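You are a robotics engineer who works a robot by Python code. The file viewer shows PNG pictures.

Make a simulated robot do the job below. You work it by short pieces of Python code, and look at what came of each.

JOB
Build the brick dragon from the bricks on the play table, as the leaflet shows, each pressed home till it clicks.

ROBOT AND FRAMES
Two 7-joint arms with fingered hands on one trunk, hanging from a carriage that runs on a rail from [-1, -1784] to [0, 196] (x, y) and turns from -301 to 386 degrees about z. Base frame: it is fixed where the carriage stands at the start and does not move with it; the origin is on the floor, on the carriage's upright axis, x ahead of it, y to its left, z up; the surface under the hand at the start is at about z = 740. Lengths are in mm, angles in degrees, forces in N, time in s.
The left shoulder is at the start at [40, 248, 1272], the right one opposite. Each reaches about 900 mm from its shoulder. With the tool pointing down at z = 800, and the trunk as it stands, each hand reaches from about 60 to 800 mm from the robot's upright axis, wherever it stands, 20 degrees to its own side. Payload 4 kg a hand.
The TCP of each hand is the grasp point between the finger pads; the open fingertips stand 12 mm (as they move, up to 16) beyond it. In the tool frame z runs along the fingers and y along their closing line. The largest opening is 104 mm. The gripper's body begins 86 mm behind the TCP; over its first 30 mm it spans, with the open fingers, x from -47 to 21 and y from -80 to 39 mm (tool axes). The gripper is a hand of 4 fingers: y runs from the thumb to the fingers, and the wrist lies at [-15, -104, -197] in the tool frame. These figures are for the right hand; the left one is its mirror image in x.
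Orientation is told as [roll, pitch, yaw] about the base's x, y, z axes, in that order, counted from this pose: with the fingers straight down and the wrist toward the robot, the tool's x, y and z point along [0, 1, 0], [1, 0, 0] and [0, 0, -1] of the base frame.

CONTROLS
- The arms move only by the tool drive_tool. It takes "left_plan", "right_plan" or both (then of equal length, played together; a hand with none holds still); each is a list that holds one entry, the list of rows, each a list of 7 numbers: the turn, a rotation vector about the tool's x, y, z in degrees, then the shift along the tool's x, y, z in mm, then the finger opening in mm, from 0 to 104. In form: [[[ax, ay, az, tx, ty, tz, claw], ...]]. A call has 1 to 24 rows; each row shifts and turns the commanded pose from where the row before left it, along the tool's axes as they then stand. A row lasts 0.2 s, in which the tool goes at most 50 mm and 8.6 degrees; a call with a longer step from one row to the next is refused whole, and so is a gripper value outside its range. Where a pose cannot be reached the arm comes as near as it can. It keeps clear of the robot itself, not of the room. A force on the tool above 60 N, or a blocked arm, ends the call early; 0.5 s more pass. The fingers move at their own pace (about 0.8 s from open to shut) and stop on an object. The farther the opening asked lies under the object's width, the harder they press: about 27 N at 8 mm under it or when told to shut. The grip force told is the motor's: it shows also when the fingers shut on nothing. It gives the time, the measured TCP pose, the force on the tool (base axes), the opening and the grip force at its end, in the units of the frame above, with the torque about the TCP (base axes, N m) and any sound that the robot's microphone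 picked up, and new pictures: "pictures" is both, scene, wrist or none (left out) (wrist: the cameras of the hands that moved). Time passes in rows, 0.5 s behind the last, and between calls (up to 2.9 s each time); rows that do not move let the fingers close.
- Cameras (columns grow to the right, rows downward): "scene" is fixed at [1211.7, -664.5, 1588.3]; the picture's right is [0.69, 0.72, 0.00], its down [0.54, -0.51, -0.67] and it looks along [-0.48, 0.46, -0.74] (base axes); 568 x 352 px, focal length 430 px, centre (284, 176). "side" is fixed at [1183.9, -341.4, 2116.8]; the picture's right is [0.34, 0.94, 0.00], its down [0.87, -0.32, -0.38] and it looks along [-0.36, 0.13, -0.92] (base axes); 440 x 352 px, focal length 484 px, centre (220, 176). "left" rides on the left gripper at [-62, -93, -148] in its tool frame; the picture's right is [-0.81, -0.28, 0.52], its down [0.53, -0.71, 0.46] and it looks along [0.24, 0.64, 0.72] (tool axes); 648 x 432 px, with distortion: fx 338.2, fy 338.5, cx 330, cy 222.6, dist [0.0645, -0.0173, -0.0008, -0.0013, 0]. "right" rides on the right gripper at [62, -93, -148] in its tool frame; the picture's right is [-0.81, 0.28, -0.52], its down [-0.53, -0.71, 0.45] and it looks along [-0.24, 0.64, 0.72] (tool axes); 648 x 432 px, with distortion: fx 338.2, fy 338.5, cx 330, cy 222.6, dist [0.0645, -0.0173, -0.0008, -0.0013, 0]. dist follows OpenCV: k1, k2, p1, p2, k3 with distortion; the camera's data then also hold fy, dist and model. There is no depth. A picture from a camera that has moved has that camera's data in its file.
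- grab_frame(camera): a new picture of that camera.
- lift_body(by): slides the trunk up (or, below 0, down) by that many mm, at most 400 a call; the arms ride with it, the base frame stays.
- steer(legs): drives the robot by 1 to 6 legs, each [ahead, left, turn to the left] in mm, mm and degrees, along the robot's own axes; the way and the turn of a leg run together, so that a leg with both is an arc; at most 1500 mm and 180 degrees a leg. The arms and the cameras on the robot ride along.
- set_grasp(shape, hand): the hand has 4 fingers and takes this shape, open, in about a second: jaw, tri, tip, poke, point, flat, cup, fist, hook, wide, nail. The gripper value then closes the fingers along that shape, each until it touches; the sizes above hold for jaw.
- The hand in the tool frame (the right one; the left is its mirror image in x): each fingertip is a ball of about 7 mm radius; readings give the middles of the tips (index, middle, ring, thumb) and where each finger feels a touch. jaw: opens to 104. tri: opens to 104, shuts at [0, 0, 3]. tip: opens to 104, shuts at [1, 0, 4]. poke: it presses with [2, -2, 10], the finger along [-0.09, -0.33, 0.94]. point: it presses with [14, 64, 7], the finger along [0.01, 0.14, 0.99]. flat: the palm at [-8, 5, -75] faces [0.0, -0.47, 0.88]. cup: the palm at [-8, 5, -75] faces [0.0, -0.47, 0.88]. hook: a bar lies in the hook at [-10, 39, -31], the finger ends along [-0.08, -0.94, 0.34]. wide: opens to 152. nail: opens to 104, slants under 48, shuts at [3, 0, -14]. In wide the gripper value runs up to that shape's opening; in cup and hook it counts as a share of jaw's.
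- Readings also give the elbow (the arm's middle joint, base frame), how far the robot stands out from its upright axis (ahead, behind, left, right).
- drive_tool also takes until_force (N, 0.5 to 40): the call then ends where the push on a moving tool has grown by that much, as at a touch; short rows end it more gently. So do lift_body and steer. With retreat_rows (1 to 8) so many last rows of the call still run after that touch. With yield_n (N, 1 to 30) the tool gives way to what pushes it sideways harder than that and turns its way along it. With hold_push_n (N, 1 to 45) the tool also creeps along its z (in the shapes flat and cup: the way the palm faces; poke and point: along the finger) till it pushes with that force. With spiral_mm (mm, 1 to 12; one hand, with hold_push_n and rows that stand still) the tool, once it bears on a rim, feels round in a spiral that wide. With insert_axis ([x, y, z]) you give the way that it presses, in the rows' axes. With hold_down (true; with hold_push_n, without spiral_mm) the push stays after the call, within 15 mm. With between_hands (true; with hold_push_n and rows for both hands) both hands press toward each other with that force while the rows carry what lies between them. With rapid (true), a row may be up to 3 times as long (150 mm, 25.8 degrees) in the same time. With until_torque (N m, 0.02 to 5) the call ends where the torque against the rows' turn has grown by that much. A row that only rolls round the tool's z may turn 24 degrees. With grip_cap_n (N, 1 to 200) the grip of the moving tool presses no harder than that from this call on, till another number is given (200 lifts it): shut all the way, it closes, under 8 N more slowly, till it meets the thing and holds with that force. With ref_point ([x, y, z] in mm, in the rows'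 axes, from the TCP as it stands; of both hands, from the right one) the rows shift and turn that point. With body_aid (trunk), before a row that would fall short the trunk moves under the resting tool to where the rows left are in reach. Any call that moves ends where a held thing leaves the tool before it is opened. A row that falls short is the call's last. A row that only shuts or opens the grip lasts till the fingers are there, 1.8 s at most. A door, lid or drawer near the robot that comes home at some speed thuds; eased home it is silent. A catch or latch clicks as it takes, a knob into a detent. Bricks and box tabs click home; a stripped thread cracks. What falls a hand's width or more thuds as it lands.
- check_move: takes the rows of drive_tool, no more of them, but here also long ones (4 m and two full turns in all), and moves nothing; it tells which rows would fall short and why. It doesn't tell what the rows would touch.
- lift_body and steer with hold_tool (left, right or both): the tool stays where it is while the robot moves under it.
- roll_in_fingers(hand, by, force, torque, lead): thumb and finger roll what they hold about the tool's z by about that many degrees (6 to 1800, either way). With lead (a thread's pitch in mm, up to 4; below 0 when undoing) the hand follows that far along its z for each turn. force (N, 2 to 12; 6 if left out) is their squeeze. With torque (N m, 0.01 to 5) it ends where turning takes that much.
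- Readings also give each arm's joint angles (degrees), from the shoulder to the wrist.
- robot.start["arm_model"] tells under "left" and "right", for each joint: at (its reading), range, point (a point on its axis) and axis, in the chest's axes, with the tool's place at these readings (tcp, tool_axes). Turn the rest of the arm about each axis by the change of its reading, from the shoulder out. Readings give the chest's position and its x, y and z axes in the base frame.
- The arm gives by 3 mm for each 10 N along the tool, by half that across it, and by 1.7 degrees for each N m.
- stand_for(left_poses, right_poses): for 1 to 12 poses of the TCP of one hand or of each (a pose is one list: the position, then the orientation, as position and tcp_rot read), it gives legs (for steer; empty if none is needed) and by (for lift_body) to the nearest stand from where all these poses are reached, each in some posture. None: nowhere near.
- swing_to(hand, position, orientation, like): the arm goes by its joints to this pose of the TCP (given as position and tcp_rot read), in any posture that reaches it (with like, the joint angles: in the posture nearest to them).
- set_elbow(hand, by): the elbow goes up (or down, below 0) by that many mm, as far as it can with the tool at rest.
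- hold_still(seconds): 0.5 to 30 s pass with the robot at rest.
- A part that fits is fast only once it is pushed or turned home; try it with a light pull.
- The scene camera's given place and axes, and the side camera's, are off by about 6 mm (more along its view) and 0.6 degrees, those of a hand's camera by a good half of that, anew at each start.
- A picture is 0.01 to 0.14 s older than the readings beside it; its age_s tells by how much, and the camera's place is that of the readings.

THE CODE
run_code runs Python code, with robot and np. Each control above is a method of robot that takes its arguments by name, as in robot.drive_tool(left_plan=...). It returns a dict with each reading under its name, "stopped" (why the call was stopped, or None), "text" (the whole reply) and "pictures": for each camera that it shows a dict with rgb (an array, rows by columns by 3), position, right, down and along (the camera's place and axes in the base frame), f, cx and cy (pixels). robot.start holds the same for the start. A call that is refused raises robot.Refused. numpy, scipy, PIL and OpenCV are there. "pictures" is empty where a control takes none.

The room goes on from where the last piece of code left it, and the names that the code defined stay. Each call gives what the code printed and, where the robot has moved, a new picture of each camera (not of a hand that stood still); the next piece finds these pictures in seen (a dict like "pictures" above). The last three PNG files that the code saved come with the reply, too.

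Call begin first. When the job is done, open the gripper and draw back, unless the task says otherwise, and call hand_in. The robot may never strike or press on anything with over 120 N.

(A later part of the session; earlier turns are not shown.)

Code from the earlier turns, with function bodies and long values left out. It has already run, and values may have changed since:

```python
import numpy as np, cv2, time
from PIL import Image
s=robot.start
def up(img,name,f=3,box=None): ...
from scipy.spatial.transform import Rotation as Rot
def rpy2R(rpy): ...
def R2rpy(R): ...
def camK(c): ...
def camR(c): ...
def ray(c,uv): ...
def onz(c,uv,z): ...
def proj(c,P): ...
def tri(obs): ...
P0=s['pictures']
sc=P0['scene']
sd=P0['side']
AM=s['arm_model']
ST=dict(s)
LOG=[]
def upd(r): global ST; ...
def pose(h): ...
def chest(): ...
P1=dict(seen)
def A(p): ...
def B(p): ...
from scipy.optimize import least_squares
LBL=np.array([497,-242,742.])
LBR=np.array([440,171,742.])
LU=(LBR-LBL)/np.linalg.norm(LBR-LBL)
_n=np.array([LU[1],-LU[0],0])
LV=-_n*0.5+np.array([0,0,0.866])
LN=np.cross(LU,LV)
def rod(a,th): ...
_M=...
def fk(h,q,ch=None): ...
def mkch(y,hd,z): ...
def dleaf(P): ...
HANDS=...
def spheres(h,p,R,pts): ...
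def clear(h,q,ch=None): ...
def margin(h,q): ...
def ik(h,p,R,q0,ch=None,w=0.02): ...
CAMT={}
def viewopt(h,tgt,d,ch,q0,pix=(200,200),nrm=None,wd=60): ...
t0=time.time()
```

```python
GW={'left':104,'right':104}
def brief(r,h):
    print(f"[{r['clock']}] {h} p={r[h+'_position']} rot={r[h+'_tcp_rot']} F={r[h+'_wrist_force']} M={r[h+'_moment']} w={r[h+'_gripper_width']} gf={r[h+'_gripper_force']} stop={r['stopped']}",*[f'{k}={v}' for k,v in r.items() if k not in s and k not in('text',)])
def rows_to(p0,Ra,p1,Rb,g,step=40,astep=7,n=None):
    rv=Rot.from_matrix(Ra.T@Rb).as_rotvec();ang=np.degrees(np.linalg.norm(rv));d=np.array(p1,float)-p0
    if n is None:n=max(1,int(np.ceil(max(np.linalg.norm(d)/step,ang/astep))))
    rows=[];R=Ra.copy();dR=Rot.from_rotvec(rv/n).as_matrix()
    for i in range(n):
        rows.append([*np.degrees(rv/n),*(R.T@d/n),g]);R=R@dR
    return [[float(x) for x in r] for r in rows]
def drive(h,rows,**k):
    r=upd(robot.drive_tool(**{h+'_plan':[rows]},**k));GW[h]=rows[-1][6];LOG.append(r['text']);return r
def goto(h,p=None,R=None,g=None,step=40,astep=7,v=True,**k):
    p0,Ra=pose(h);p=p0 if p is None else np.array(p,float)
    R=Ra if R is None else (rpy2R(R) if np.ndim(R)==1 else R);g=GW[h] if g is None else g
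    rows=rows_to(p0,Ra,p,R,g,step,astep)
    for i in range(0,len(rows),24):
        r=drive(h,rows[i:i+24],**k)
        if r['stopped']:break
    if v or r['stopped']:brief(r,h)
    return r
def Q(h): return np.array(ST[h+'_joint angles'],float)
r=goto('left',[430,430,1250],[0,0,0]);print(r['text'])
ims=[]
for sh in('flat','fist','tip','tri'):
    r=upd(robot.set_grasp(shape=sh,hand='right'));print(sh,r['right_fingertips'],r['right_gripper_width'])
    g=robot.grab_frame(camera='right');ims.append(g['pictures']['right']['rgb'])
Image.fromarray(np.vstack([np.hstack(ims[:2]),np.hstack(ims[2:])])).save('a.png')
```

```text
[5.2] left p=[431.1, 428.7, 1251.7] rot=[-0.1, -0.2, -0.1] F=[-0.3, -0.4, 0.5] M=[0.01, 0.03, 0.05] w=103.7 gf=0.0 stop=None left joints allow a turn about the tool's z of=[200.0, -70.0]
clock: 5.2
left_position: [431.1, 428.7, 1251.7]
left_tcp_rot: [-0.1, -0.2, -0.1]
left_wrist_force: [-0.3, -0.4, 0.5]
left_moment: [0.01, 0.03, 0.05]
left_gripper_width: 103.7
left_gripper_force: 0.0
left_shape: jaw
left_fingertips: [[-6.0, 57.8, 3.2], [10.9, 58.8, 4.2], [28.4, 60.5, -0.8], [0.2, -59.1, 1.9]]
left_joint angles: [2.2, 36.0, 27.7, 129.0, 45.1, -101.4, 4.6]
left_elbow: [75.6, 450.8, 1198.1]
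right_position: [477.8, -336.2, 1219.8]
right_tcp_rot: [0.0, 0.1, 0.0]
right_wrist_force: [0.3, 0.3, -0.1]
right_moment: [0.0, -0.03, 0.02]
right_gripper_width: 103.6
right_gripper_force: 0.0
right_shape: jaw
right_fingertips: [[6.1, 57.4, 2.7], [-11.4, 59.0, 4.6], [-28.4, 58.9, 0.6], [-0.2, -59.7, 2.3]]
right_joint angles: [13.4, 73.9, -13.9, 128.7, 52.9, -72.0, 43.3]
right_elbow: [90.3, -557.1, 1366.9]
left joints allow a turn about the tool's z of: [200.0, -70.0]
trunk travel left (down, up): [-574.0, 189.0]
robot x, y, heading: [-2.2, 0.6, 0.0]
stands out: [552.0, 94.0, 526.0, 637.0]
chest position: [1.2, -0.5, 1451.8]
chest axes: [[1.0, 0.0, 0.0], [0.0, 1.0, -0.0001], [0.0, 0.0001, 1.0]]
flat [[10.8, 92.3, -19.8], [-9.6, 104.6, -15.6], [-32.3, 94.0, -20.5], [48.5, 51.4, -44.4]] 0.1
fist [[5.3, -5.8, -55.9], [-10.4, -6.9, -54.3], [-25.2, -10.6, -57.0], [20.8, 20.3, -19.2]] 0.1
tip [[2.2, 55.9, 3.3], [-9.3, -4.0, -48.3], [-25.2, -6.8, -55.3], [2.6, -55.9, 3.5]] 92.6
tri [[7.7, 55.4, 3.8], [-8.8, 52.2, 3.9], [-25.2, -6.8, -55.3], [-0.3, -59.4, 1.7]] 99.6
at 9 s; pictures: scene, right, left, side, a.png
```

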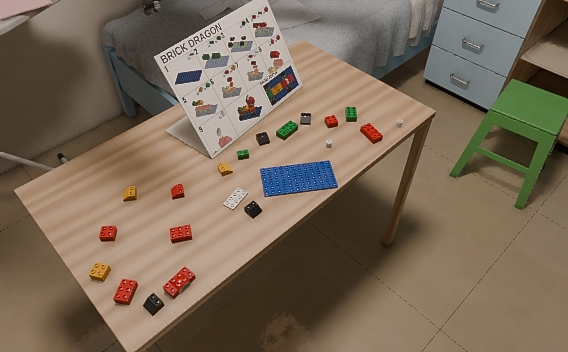

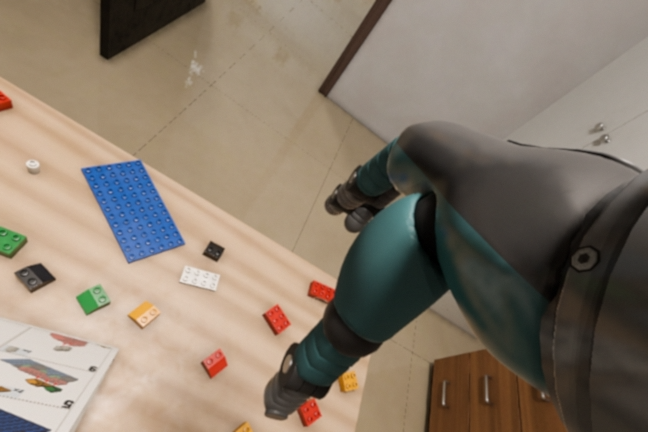

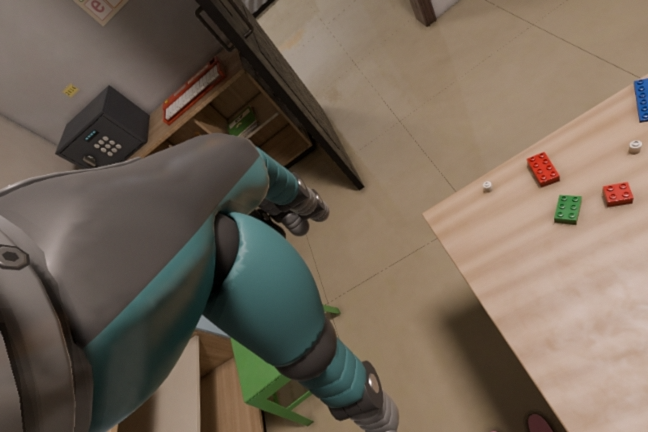

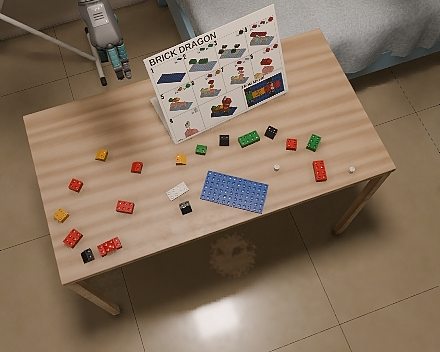

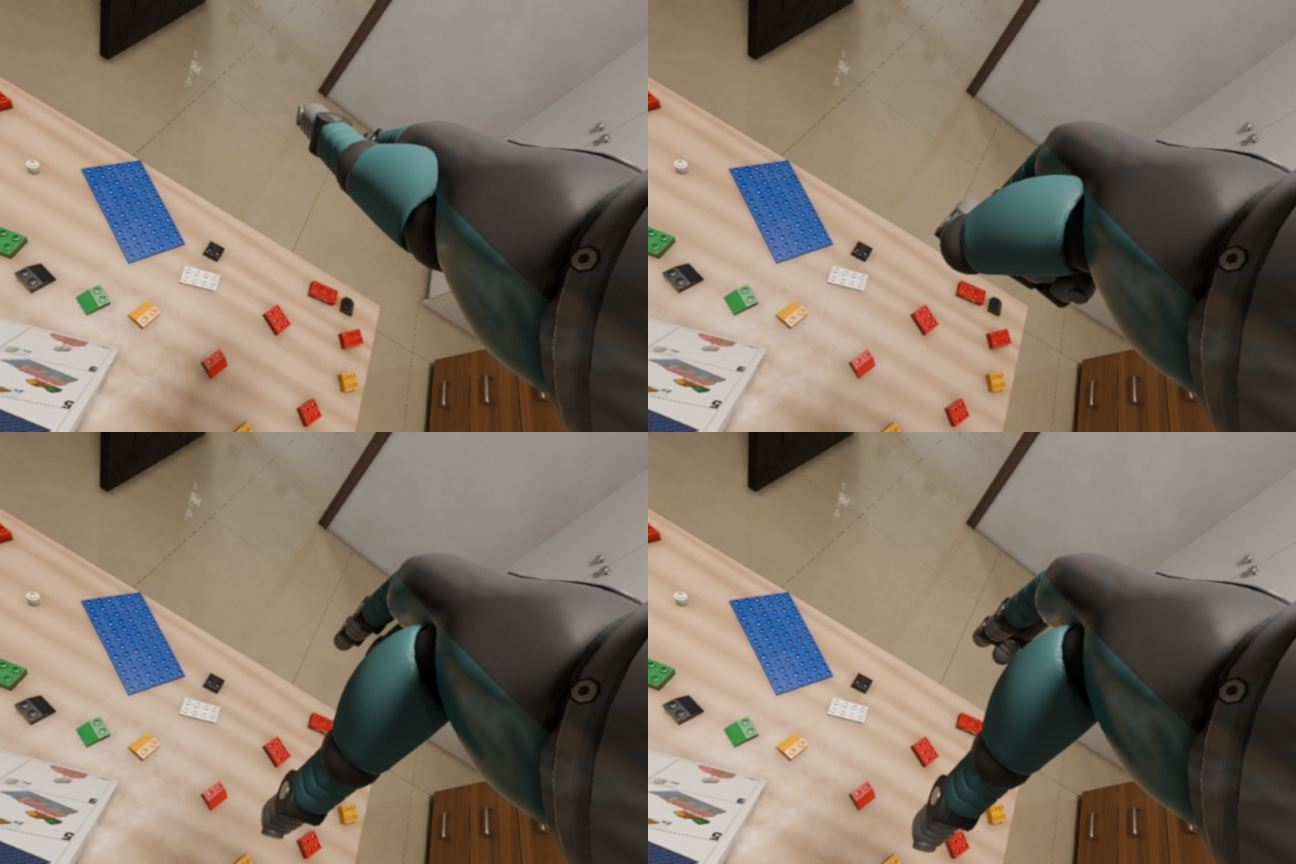

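```python
HJAW=HANDS.copy()
HFIST=np.array([[15,20,-22,14],[0,20,-35,25],[-28,20,-35,22],[-12,20,-55,35],[10,-25,-60,28],[-12,-10,-100,48],[-12,-55,-135,45],[62,-93,-148,25]],float)
HANDS=HFIST
upd(robot.set_grasp(shape='fist',hand='left'))
print(Q('left'))
rng=np.random.default_rng(0)
ch=mkch(0,0,1300);res=[]
for i in range(14):
    rg=_M['left']['rg'];q0=rng.uniform([20,0,-140,20,-150,-110,-120],[100,100,40,100,150,110,120])
    o=viewopt('left',LBL+360*LU+140*LV,185,ch,q0,pix=(450,215));p,R,pts,_=fk('left',o[0],ch)
    print(o[0].round(),round(o[1]),round(o[2]),p.round(),R2rpy(R).round(),'elb',pts[3].round(),clear('left',o[0],ch))
```

```text
[   2.2   36.1   27.5  129.1   44.9 -101.5    4.7]
[  72.    1. -135.   29.   -7.   99.   60.] 348 16 [445.  59. 859.] [ -18.  -26. -133.] elb [ 341.  231. 1176.] (np.float64(42.887235256475726), np.float64(134.40936739989854))
[  77.  -21.  139.   39.   32.  109. -162.] 747 13 [406. 171. 905.] [100.  61. 106.] elb [ 336.  149. 1207.] (np.float64(42.6391663809398), np.float64(114.19451808907115))
[ -25.  -11.  -41.   96.  -93. -103.  114.] 4768 105 [292. 116. 843.] [-15. -33.  80.] elb [ -70.  167. 1004.] (np.float64(42.8440592351472), np.float64(111.64164989352787))
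[ 51.   7. -56.  35. -95. 103. 111.] 348 16 [454.  98. 834.] [ -40.    4. -106.] elb [ 303.  261. 1108.] (np.float64(42.88743627894646), np.float64(91.91669816499382))
[ 99.  14.  22. 233.  17.  37.  75.] 26295 74 [240. 109. 905.] [-13.  50.  92.] elb [ 344.  339. 1377.] (np.float64(41.48715710921262), np.float64(146.75880138769435))
[  72.   21. -107.   59.  -74.  104. -138.] 364 17 [405. 176. 895.] [58. 75. 55.] elb [ 335.  336. 1194.] (np.float64(42.493486287225764), np.float64(110.09911750488857))
[  75.   15. -118.   52.  -64.  103. -146.] 348 16 [410. 174. 892.] [69. 78. 63.] elb [ 346.  304. 1203.] (np.float64(42.88649366466816), np.float64(103.67483752927478))
[  68.    4. -145.   27. -162. -104. -136.] 1056 35 [441.  60. 867.] [  -4.  -44. -132.] elb [ 333.  252. 1157.] (np.float64(44.398999289143234), np.float64(125.47682207383411))
[  31.   27.  -96.  120.   -6.  -98. -107.] 4663 101 [327.  36. 852.] [-38.  64. 129.] elb [ 194.  369. 1039.] (np.float64(42.1115163229242), np.float64(75.25464761923911))
[  55.   15.  -73.   45.   84. -102.  -18.] 349 16 [441. 153. 844.] [-51.  49. -83.] elb [ 309.  302. 1123.] (np.float64(42.88683283949172), np.float64(70.60536087103958))
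[  79.   12. -128.   52.  125. -103.   41.] 350 16 [405. 172. 902.] [83. 70. 81.] elb [ 353.  291. 1221.] (np.float64(42.88617341613262), np.float64(114.06308860162721))
[  71.    1. -133.   29.   -9.  100.   57.] 349 16 [444.  57. 862.] [ -15.  -27. -135.] elb [ 341.  232. 1175.] (np.float64(42.88856115656261), np.float64(135.9671853948647))
[ 52.  10. -61.  39. -96. 101. 128.] 348 16 [453. 117. 832.] [-45.  18. -98.] elb [ 303.  275. 1110.] (np.float64(42.887565905217414), np.float64(79.67090637233821))
[  46.  -17.   16.   29.  154. -186.  -80.] 17075 38 [388. 104. 997.] [ 91. -16. 118.] elb [ 286.  162. 1104.] (np.float64(41.61585593505282), np.float64(144.4163497115585))
at 10 s; pictures: scene, right, left, side
```

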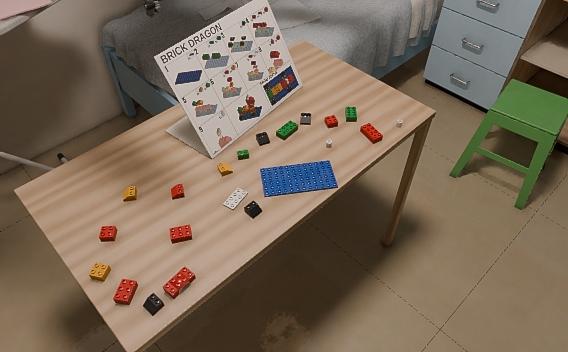

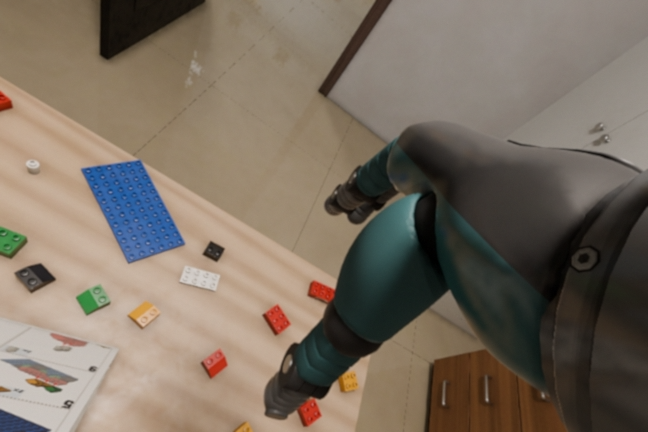

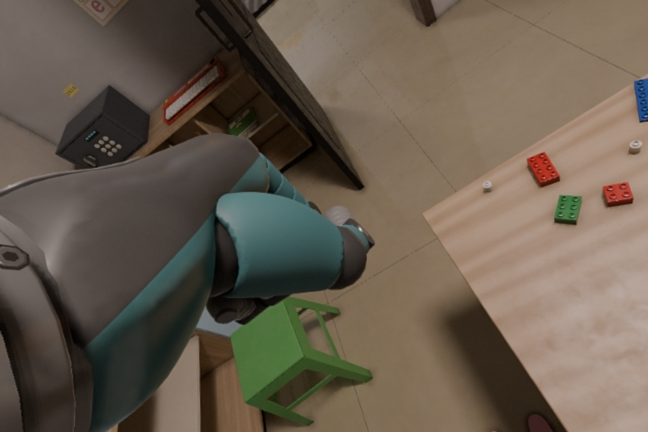

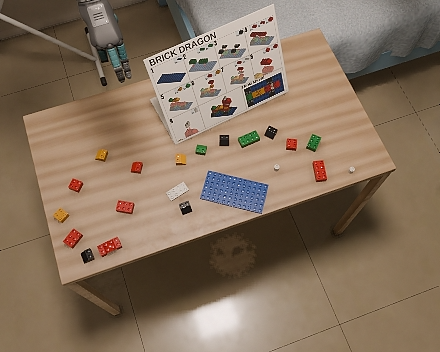

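```python
def pathclear(h,qa,qb,ch=None):
    c=np.array([clear(h,qa+(qb-qa)*t,ch) for t in np.linspace(0,1,15)]);return c.min(0)
def swing(h,q,v=True):
    q=np.array(q,float);p,R,_,_=fk(h,q)
    r=upd(robot.swing_to(hand=h,position=[float(x) for x in p],orientation=[float(x) for x in R2rpy(R)],like=[float(x) for x in q]))
    if v or r['stopped']:brief(r,h);print('  q',Q(h),'want',q.round(1))
    return r
def lift(dz,**k):
    r=upd(robot.lift_body(by=float(dz),**k))
    if r['stopped']:print('LIFT STOP',r['stopped'])
    return r
lift(150)
qv=np.array([55,15,-73,45,84,-102,-18.])
print(pathclear('left',Q('left'),qv))
swing('left',qv)
print(fk('left',Q('left'))[0],pose('left')[0],R2rpy(fk('left',Q('left'))[1]))
```

```text
[199.83 370.77]
[16.4] left p=[444.2, 159.9, 1145.0] rot=[-51.1, 49.3, -82.6] F=[0.5, -0.7, -0.6] M=[-0.02, 0.01, 0.01] w=0.4 gf=0.1 stop=None
  q [  54.5   14.5  -71.4   44.5   82.5 -102.6  -18.3] want [  55.   15.  -73.   45.   84. -102.  -18.]
[ 443.98  159.19 1144.69] [ 444.2  159.9 1145. ] [-51.01  49.2  -82.71]
at 16 s; pictures: scene, right, left, side
```

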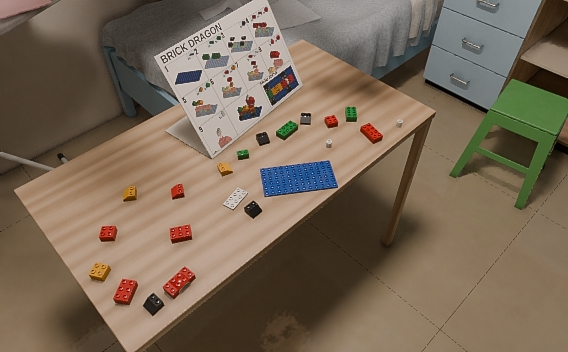

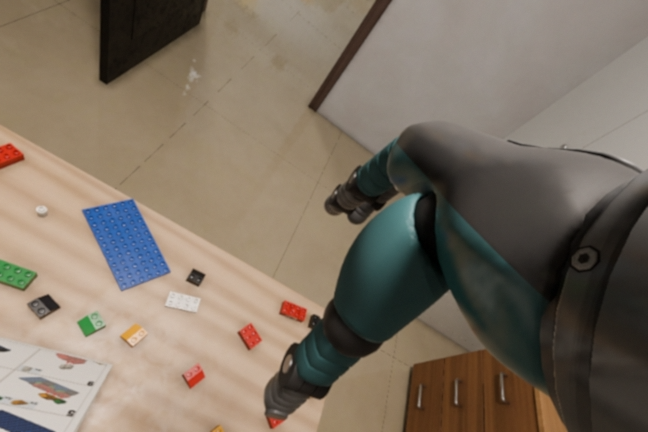

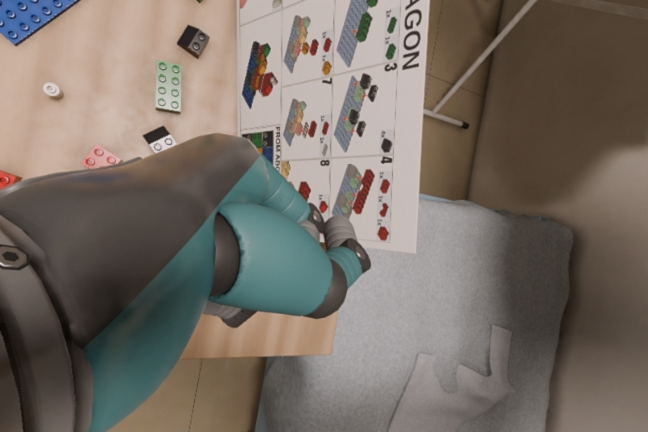

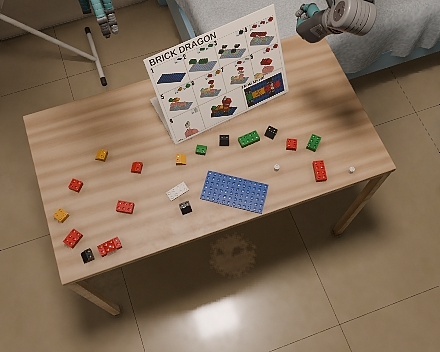

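```python
VIEWS=[]
def grab(c,store=None):
    g=robot.grab_frame(camera=c);pc=g['pictures'][c]
    if store is not None:store.append(pc)
    return pc
def rect(c,u0,u1,v0,v1,sc_=4):
    us=np.arange(u0,u1,1/sc_);vs=np.arange(v1,v0,-1/sc_);U,V=np.meshgrid(us,vs)
    P=LBL+U[...,None]*LU+V[...,None]*LV
    uv=projf(c,P.reshape(-1,3)).reshape(*U.shape,2).astype(np.float32)
    return cv2.remap(c['rgb'],uv[...,0],uv[...,1],cv2.INTER_LANCZOS4)
def projf(c,P):
    q=(np.array(P,float).reshape(-1,3)-np.array(c['position']))@camR(c);z=np.maximum(q[:,2],1);x=q[:,0]/z;y=q[:,1]/z
    k1,k2,p1,p2,k3=c.get('dist',np.zeros(5));r2=np.minimum(x*x+y*y,2.5);f=1+k1*r2+k2*r2*r2
    xd=x*f+2*p1*x*y+p2*(r2+2*x*x);yd=y*f+p1*(r2+2*y*y)+2*p2*x*y
    return np.c_[c['f']*xd+c['cx'],c.get('fy',c['f'])*yd+c['cy']]
for dz in(-130,-70):
    lift(dz,until_force=6);print(ST['chest position'],clear('left',Q('left')),clear('right',Q('right')));c=grab('left',VIEWS)
Image.fromarray(rect(c,-20,440,-20,320,3)).save('a.png')
```

```text
[-0.3, -0.3, 1474.2] (np.float64(130.38760576121192), np.float64(240.6416320304345)) (np.float64(290.36269390529765), np.float64(519.6137752314405))
[-0.1, -0.6, 1403.4] (np.float64(95.0032457777529), np.float64(170.21637719402827)) (np.float64(230.05424886370287), np.float64(450.0629215869012))
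at 30 s; pictures: scene, right, left, side, a.png
```

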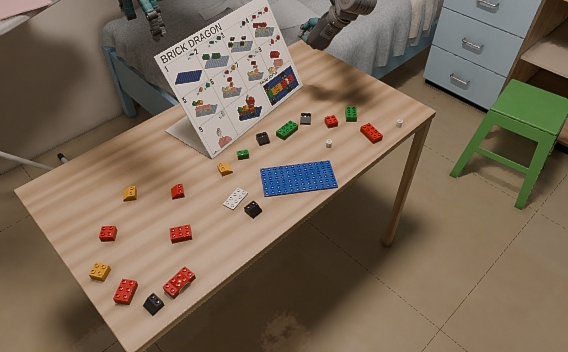

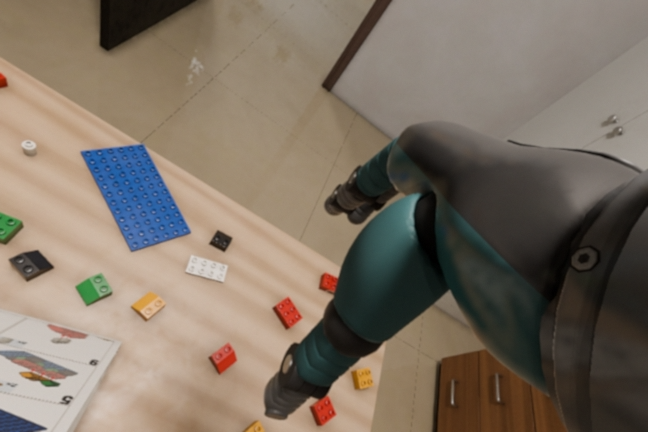

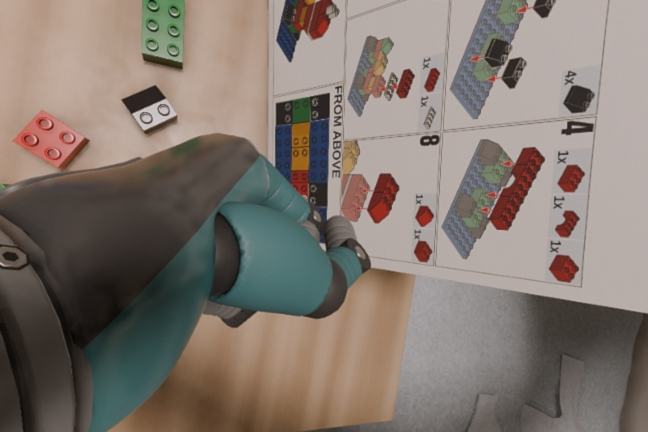

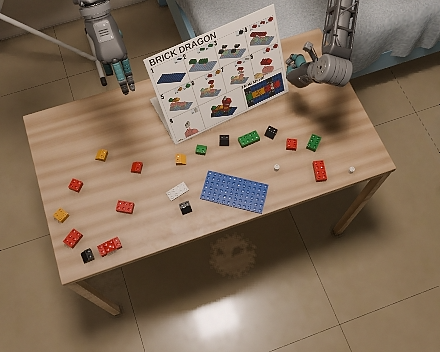

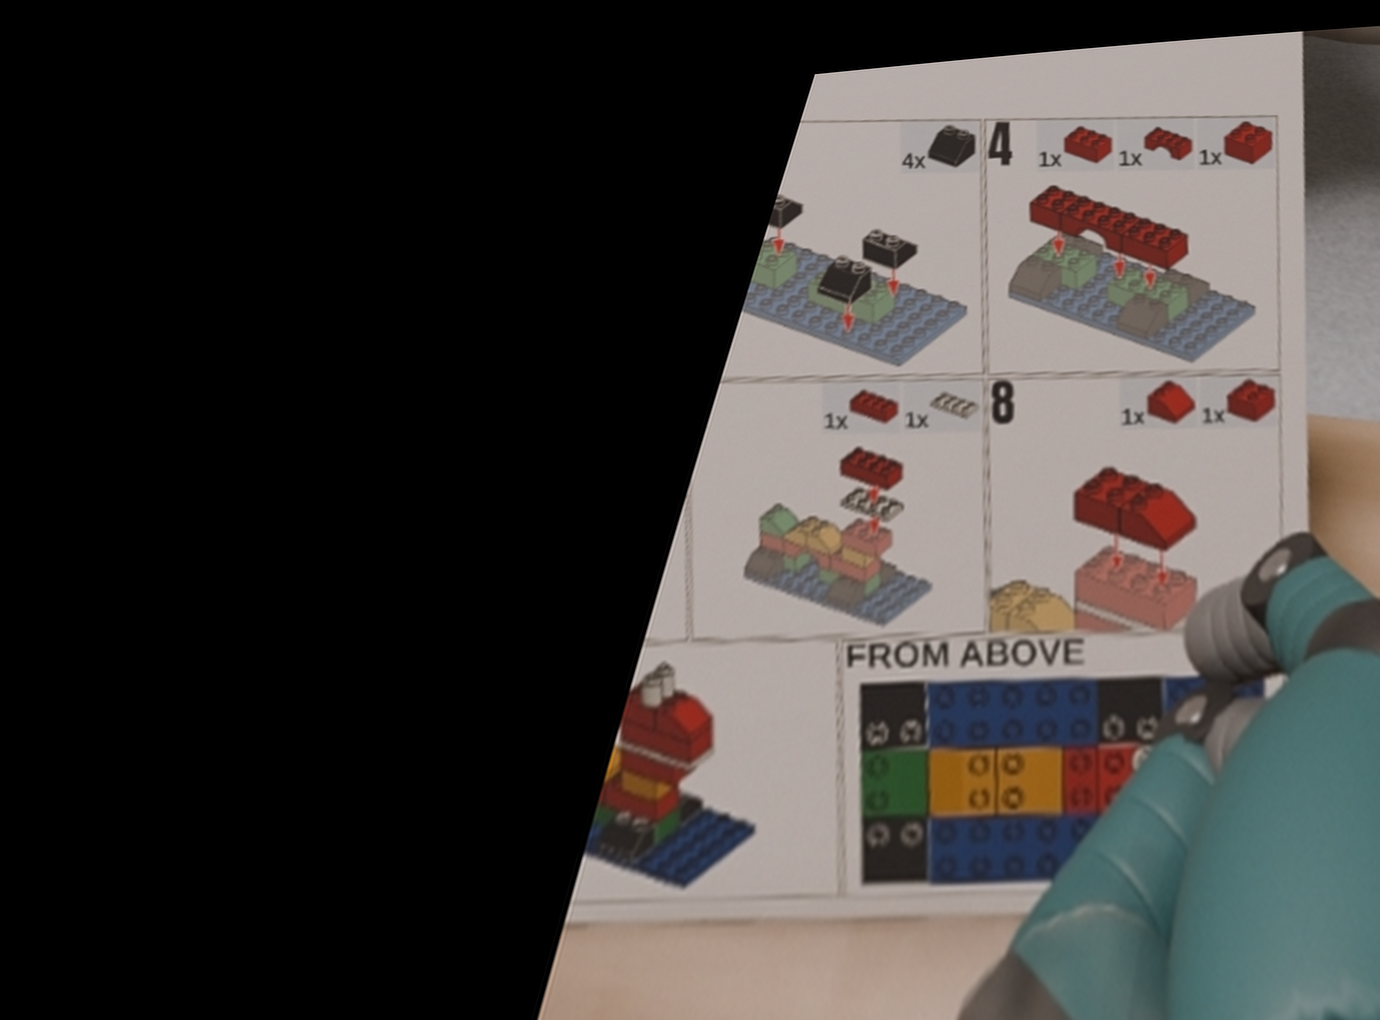

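```python
def match_tri(c1,c2,box=(-20,440,-20,320),k=2):
    a=rect(c1,*box,k);b=rect(c2,*box,k);sift=cv2.SIFT_create()
    k1,d1=sift.detectAndCompute(cv2.cvtColor(a,cv2.COLOR_RGB2GRAY),None);k2,d2=sift.detectAndCompute(cv2.cvtColor(b,cv2.COLOR_RGB2GRAY),None)
    out=[]
    for m,n in cv2.BFMatcher().knnMatch(d1,d2,k=2):
        if m.distance<0.7*n.distance:
            pa=np.array(k1[m.queryIdx].pt)/k;pb=np.array(k2[m.trainIdx].pt)/k
            if np.linalg.norm(pa-pb)>15:continue
            W=lambda p:LBL+(box[0]+p[0])*LU+(box[3]-p[1])*LV
            X=tri([(c1,projf(c1,W(pa))),(c2,projf(c2,W(pb)))]);out.append([(X-LBL)@LU,(X-LBL)@LV,(X-LBL)@LN])
    return np.array(out)
o=match_tri(VIEWS[0],VIEWS[1]);print(len(o));co=np.linalg.lstsq(np.c_[o[:,:2],np.ones(len(o))],o[:,2],rcond=None)[0];print(co,o[::max(1,len(o)//15)])
```

```text
201
[ 0.03 -0.06 11.75] [[195.7   64.41  -3.06]
 [256.16 231.32   5.32]
 [266.91 221.93   6.63]
 [272.51 162.65  10.39]
 [276.91 108.24  12.97]
 [279.73 226.73   6.03]
 [286.32 266.33   4.78]
 [297.8  222.16   5.06]
 [312.51 142.27  12.56]
 [317.34 109.5   13.65]
 [328.53 237.96   6.69]
 [340.4  127.65  17.53]
 [346.68 147.13  12.2 ]
 [360.68 272.74   4.96]
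 [367.16 230.95   5.45]
 [390.1  204.24   9.65]]
at 30 s; pictures: none, as the robot has not moved
```

```python
def viewopt2(h,tgt,d,q0,pix=(460,200),wd=100,cl=50,dz=None):
    c0,C0=chest();rg=_M[h]['rg'];ct,cR=CAMT[h];rd=np.array([(pix[0]-330)/338,(pix[1]-222)/338,1]);rd/=np.linalg.norm(rd)
    def f(x):
        q=x[:7];ch=(np.array([c0[0],c0[1],x[7]]),C0)
        p,R,pts,_=fk(h,q,ch);cp=p+R@ct;v=R@cR@rd;S=spheres(h,p,R,pts)
        m=np.minimum(q-rg[:,0],rg[:,1]-q)
        return np.r_[cp+v*d-tgt,wd*(v+LN),3*np.minimum(dleaf(S[:,:3])-S[:,3]-cl,0),3*np.minimum(S[:,2]-S[:,3]-800,0),2*np.minimum(m-8,0),0.15*(q-q0),3*min(x[7]-1270,0)]
    o=least_squares(f,np.r_[q0,c0[2]],max_nfev=80);q=o.x[:7];ch=(np.array([c0[0],c0[1],o.x[7]]),C0)
    p,R,pts,_=fk(h,q,ch);v=R@cR@rd
    print('view',q.round(),'z',round(o.x[7]),'cost',round(o.cost),'ang',round(np.degrees(np.arccos(-v@LN))),'miss',(p+R@ct+v*d-tgt).round(),np.round(clear(h,q,ch)))
    return q,o.x[7]
def look(u,v,d=175,**k):
    h='left';q,z=viewopt2(h,LBL+u*LU+v*LV,d,Q(h),**k);c0,C0=chest()
    zup=max(c0[2],z)
    while pathclear(h,Q(h),q,(np.array([c0[0],c0[1],zup]),C0))[0]<60 and zup<1600: zup+=20
    if zup-c0[2]>3:lift(zup-c0[2])
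    r=swing(h,q,v=False)
    if r['stopped']:return None
    ch=(np.array([c0[0],c0[1],z]),C0);cc=clear(h,Q(h),ch);cr=clear('right',Q('right'),ch)
    assert cc[0]>35 and cr[0]>50,(cc,cr)
    dz=z-chest()[0][2]
    if abs(dz)>3:
        r=lift(dz,until_force=5)
        if r['stopped']:return None
    return grab(h,VIEWS)
c=look(365,235);Image.fromarray(rect(c,290,430,170,290,9)).save('a.png')
c=look(365,150);Image.fromarray(rect(c,290,430,90,210,9)).save('b.png')
c=look(340,60,d=200);Image.fromarray(rect(c,245,430,0,120,7)).save('c.png')
```

```text
view [  50.   15.  -75.   46.   82. -101.  -19.] z 1419 cost 841 ang 12 miss [29.  4. 17.] [ 46. 145.]
view [  57.   14.  -73.   43.   84. -107.  -20.] z 1288 cost 841 ang 12 miss [29.  4. 17.] [46. 72.]
view [  68.    5. -116.   26.  118. -109.   36.] z 1270 cost 369 ang 8 miss [13.  3. 11.] [48. 60.]
at 57 s; pictures: scene, right, left, side, a.png, b.png, c.png
```

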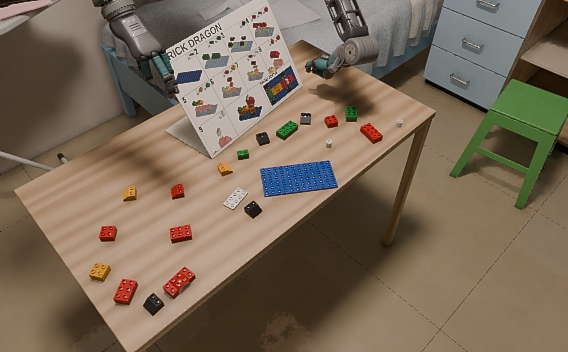

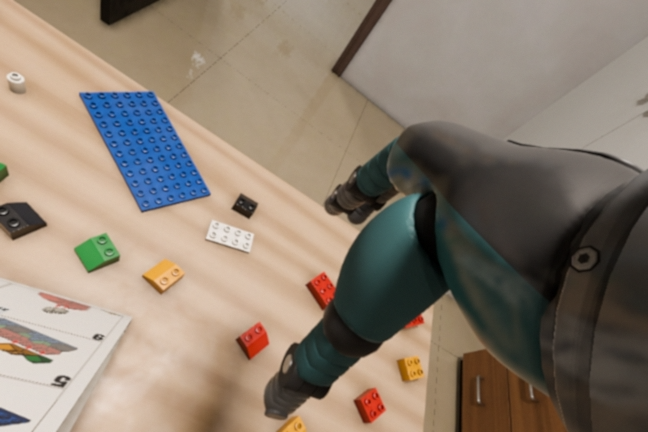

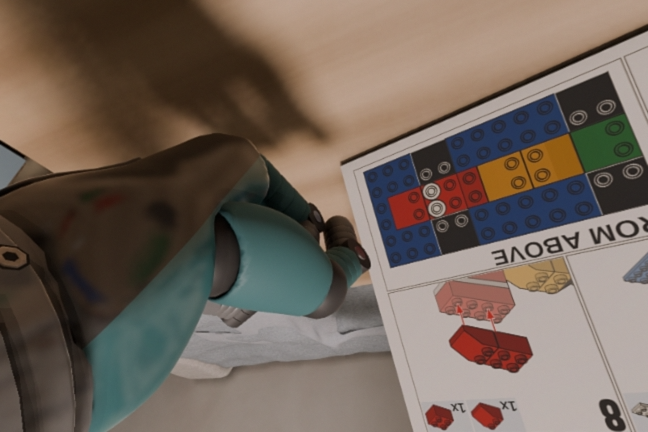

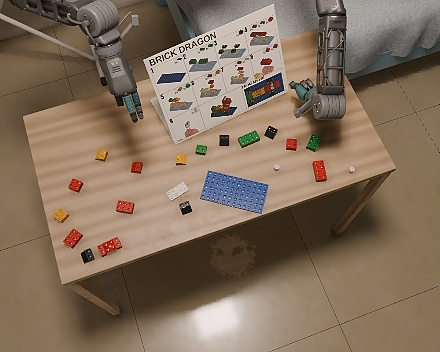

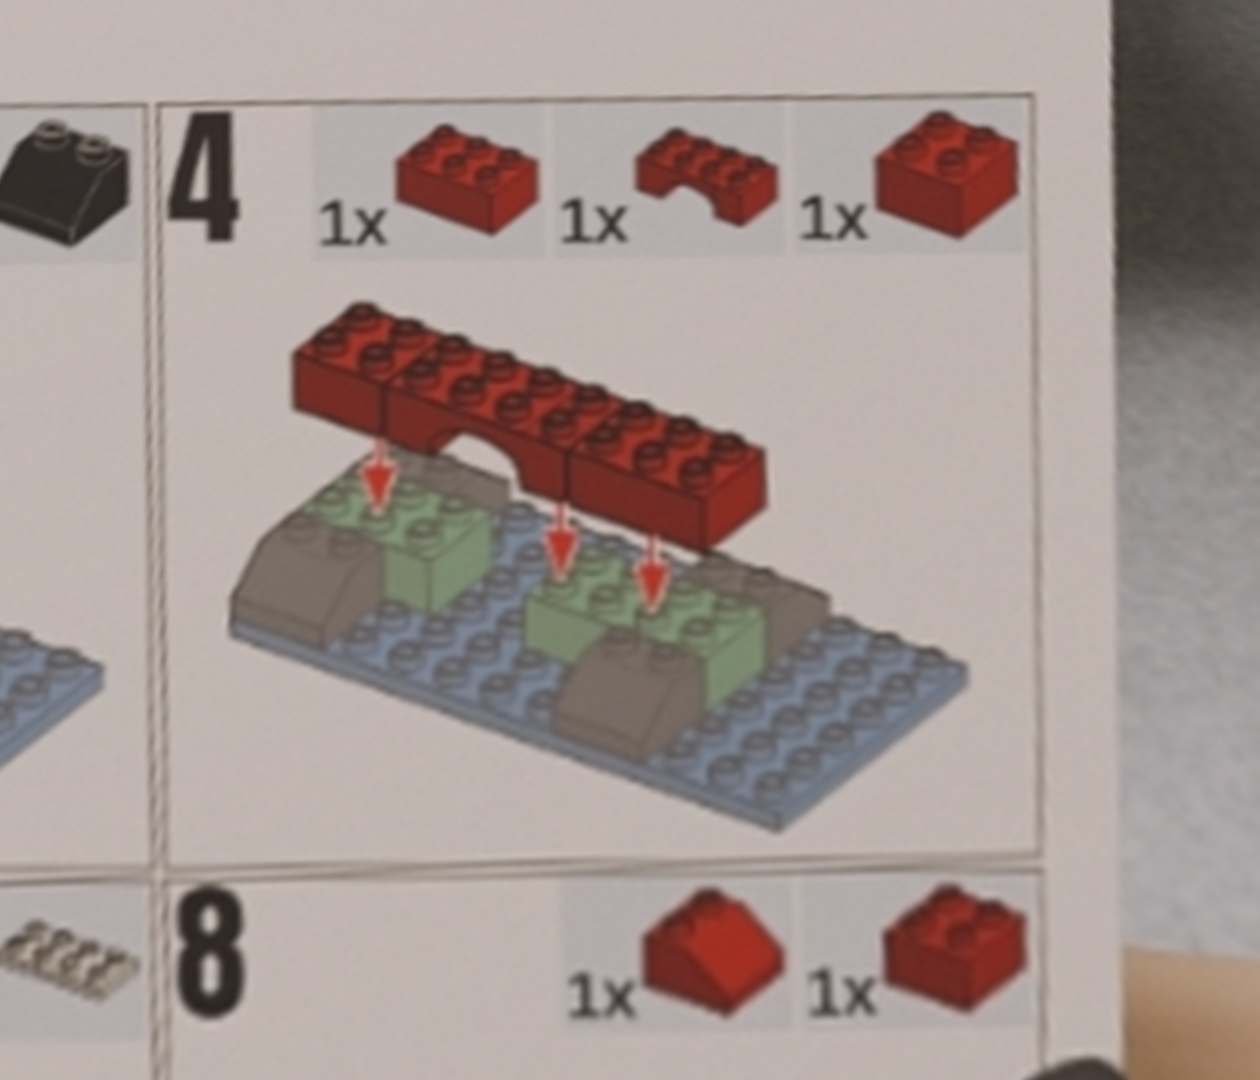

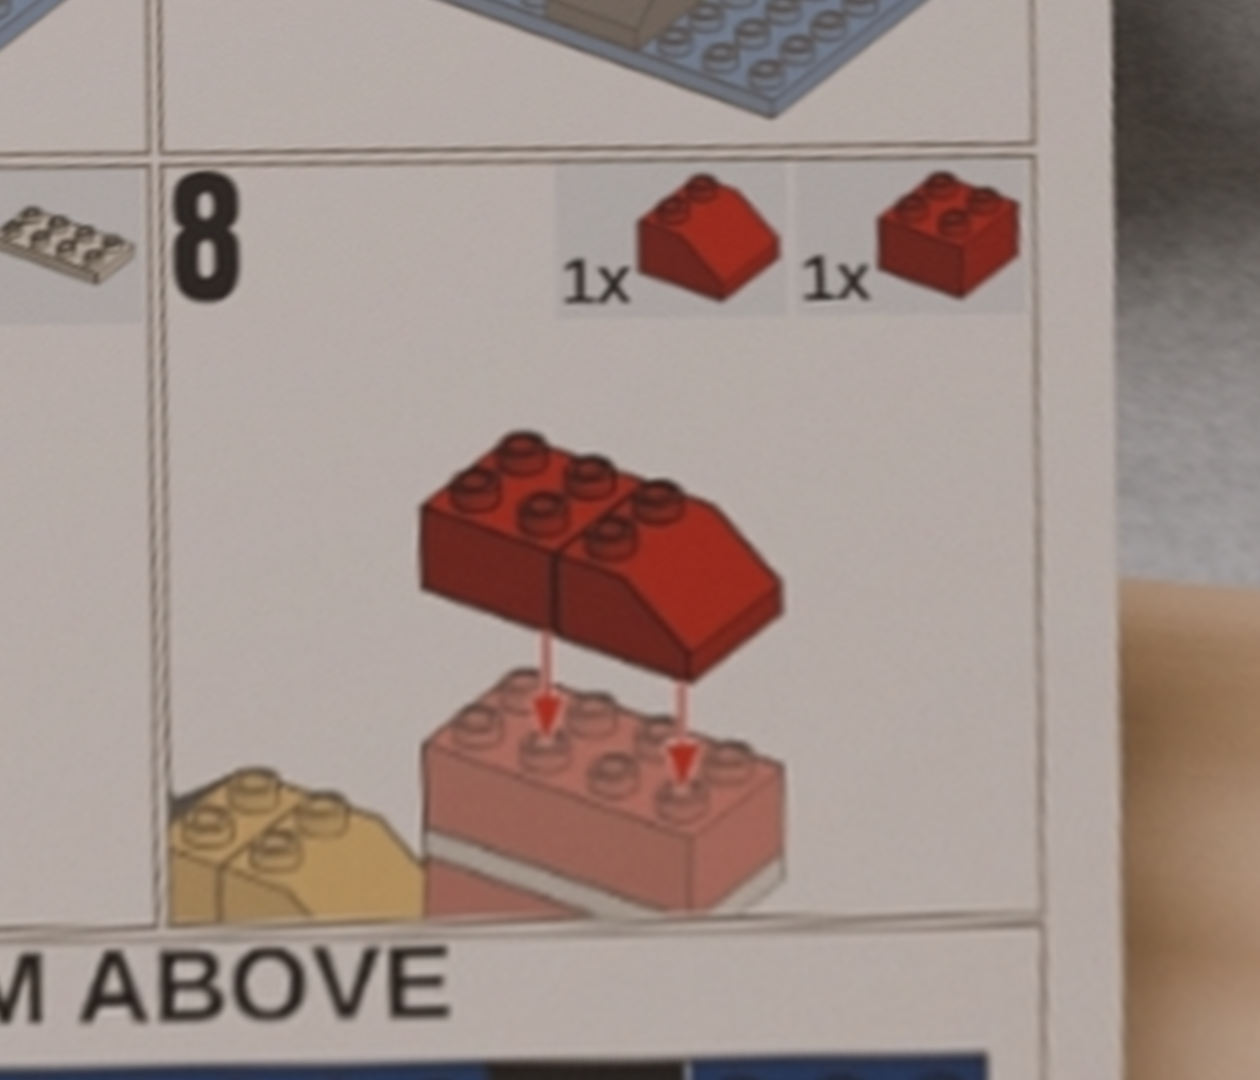

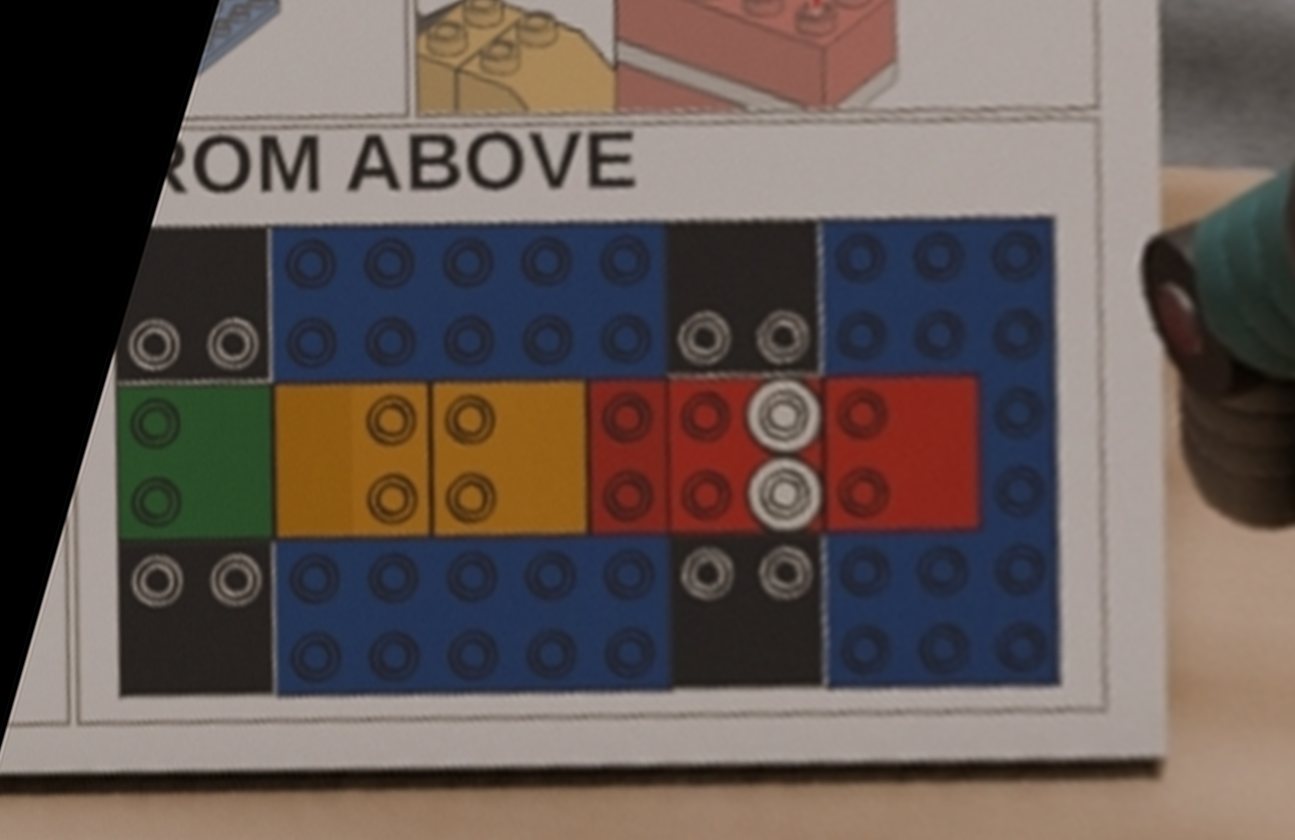

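```python
def rail(y=None,hd=None):
    x0,y0,h0=ST['robot x, y, heading'];y=y0 if y is None else y;hd=h0 if hd is None else hd
    dy=y-y0;a=np.radians(h0);legs=[]
    if abs(dy)>2:legs.append([float(dy*np.sin(a)),float(dy*np.cos(a)),0.])
    if abs(hd-h0)>0.3:legs.append([0.,0.,float(hd-h0)])
    if not legs:return
    r=upd(robot.steer(legs=legs));print('rail',r['robot x, y, heading'],r['stopped']);return r
lift(230);rail(-120)
c=look(260,235);Image.fromarray(rect(c,190,330,170,290,9)).save('a.png')
c=look(260,150);Image.fromarray(rect(c,190,330,90,210,9)).save('b.png')
lift(200);rail(-190)
c=look(190,70,d=190);Image.fromarray(rect(c,110,270,0,120,8)).save('c.png')
```

```text
rail [-1.5, -119.5, -0.0] None
view [  61.    6. -122.   28.  116. -106.   37.] z 1494 cost 842 ang 12 miss [29.  4. 17.] [ 46. 207.]
view [  68.    9. -120.   32.  115. -107.   23.] z 1345 cost 845 ang 12 miss [29.  4. 17.] [ 46. 114.]
rail [-2.2, -191.6, -0.1] None
view [  71.    4. -135.   20.  131. -109.   28.] z 1270 cost 515 ang 11 miss [19.  3. 15.] [47. 69.]
at 105 s; pictures: scene, right, left, side, a.png, b.png, c.png
```

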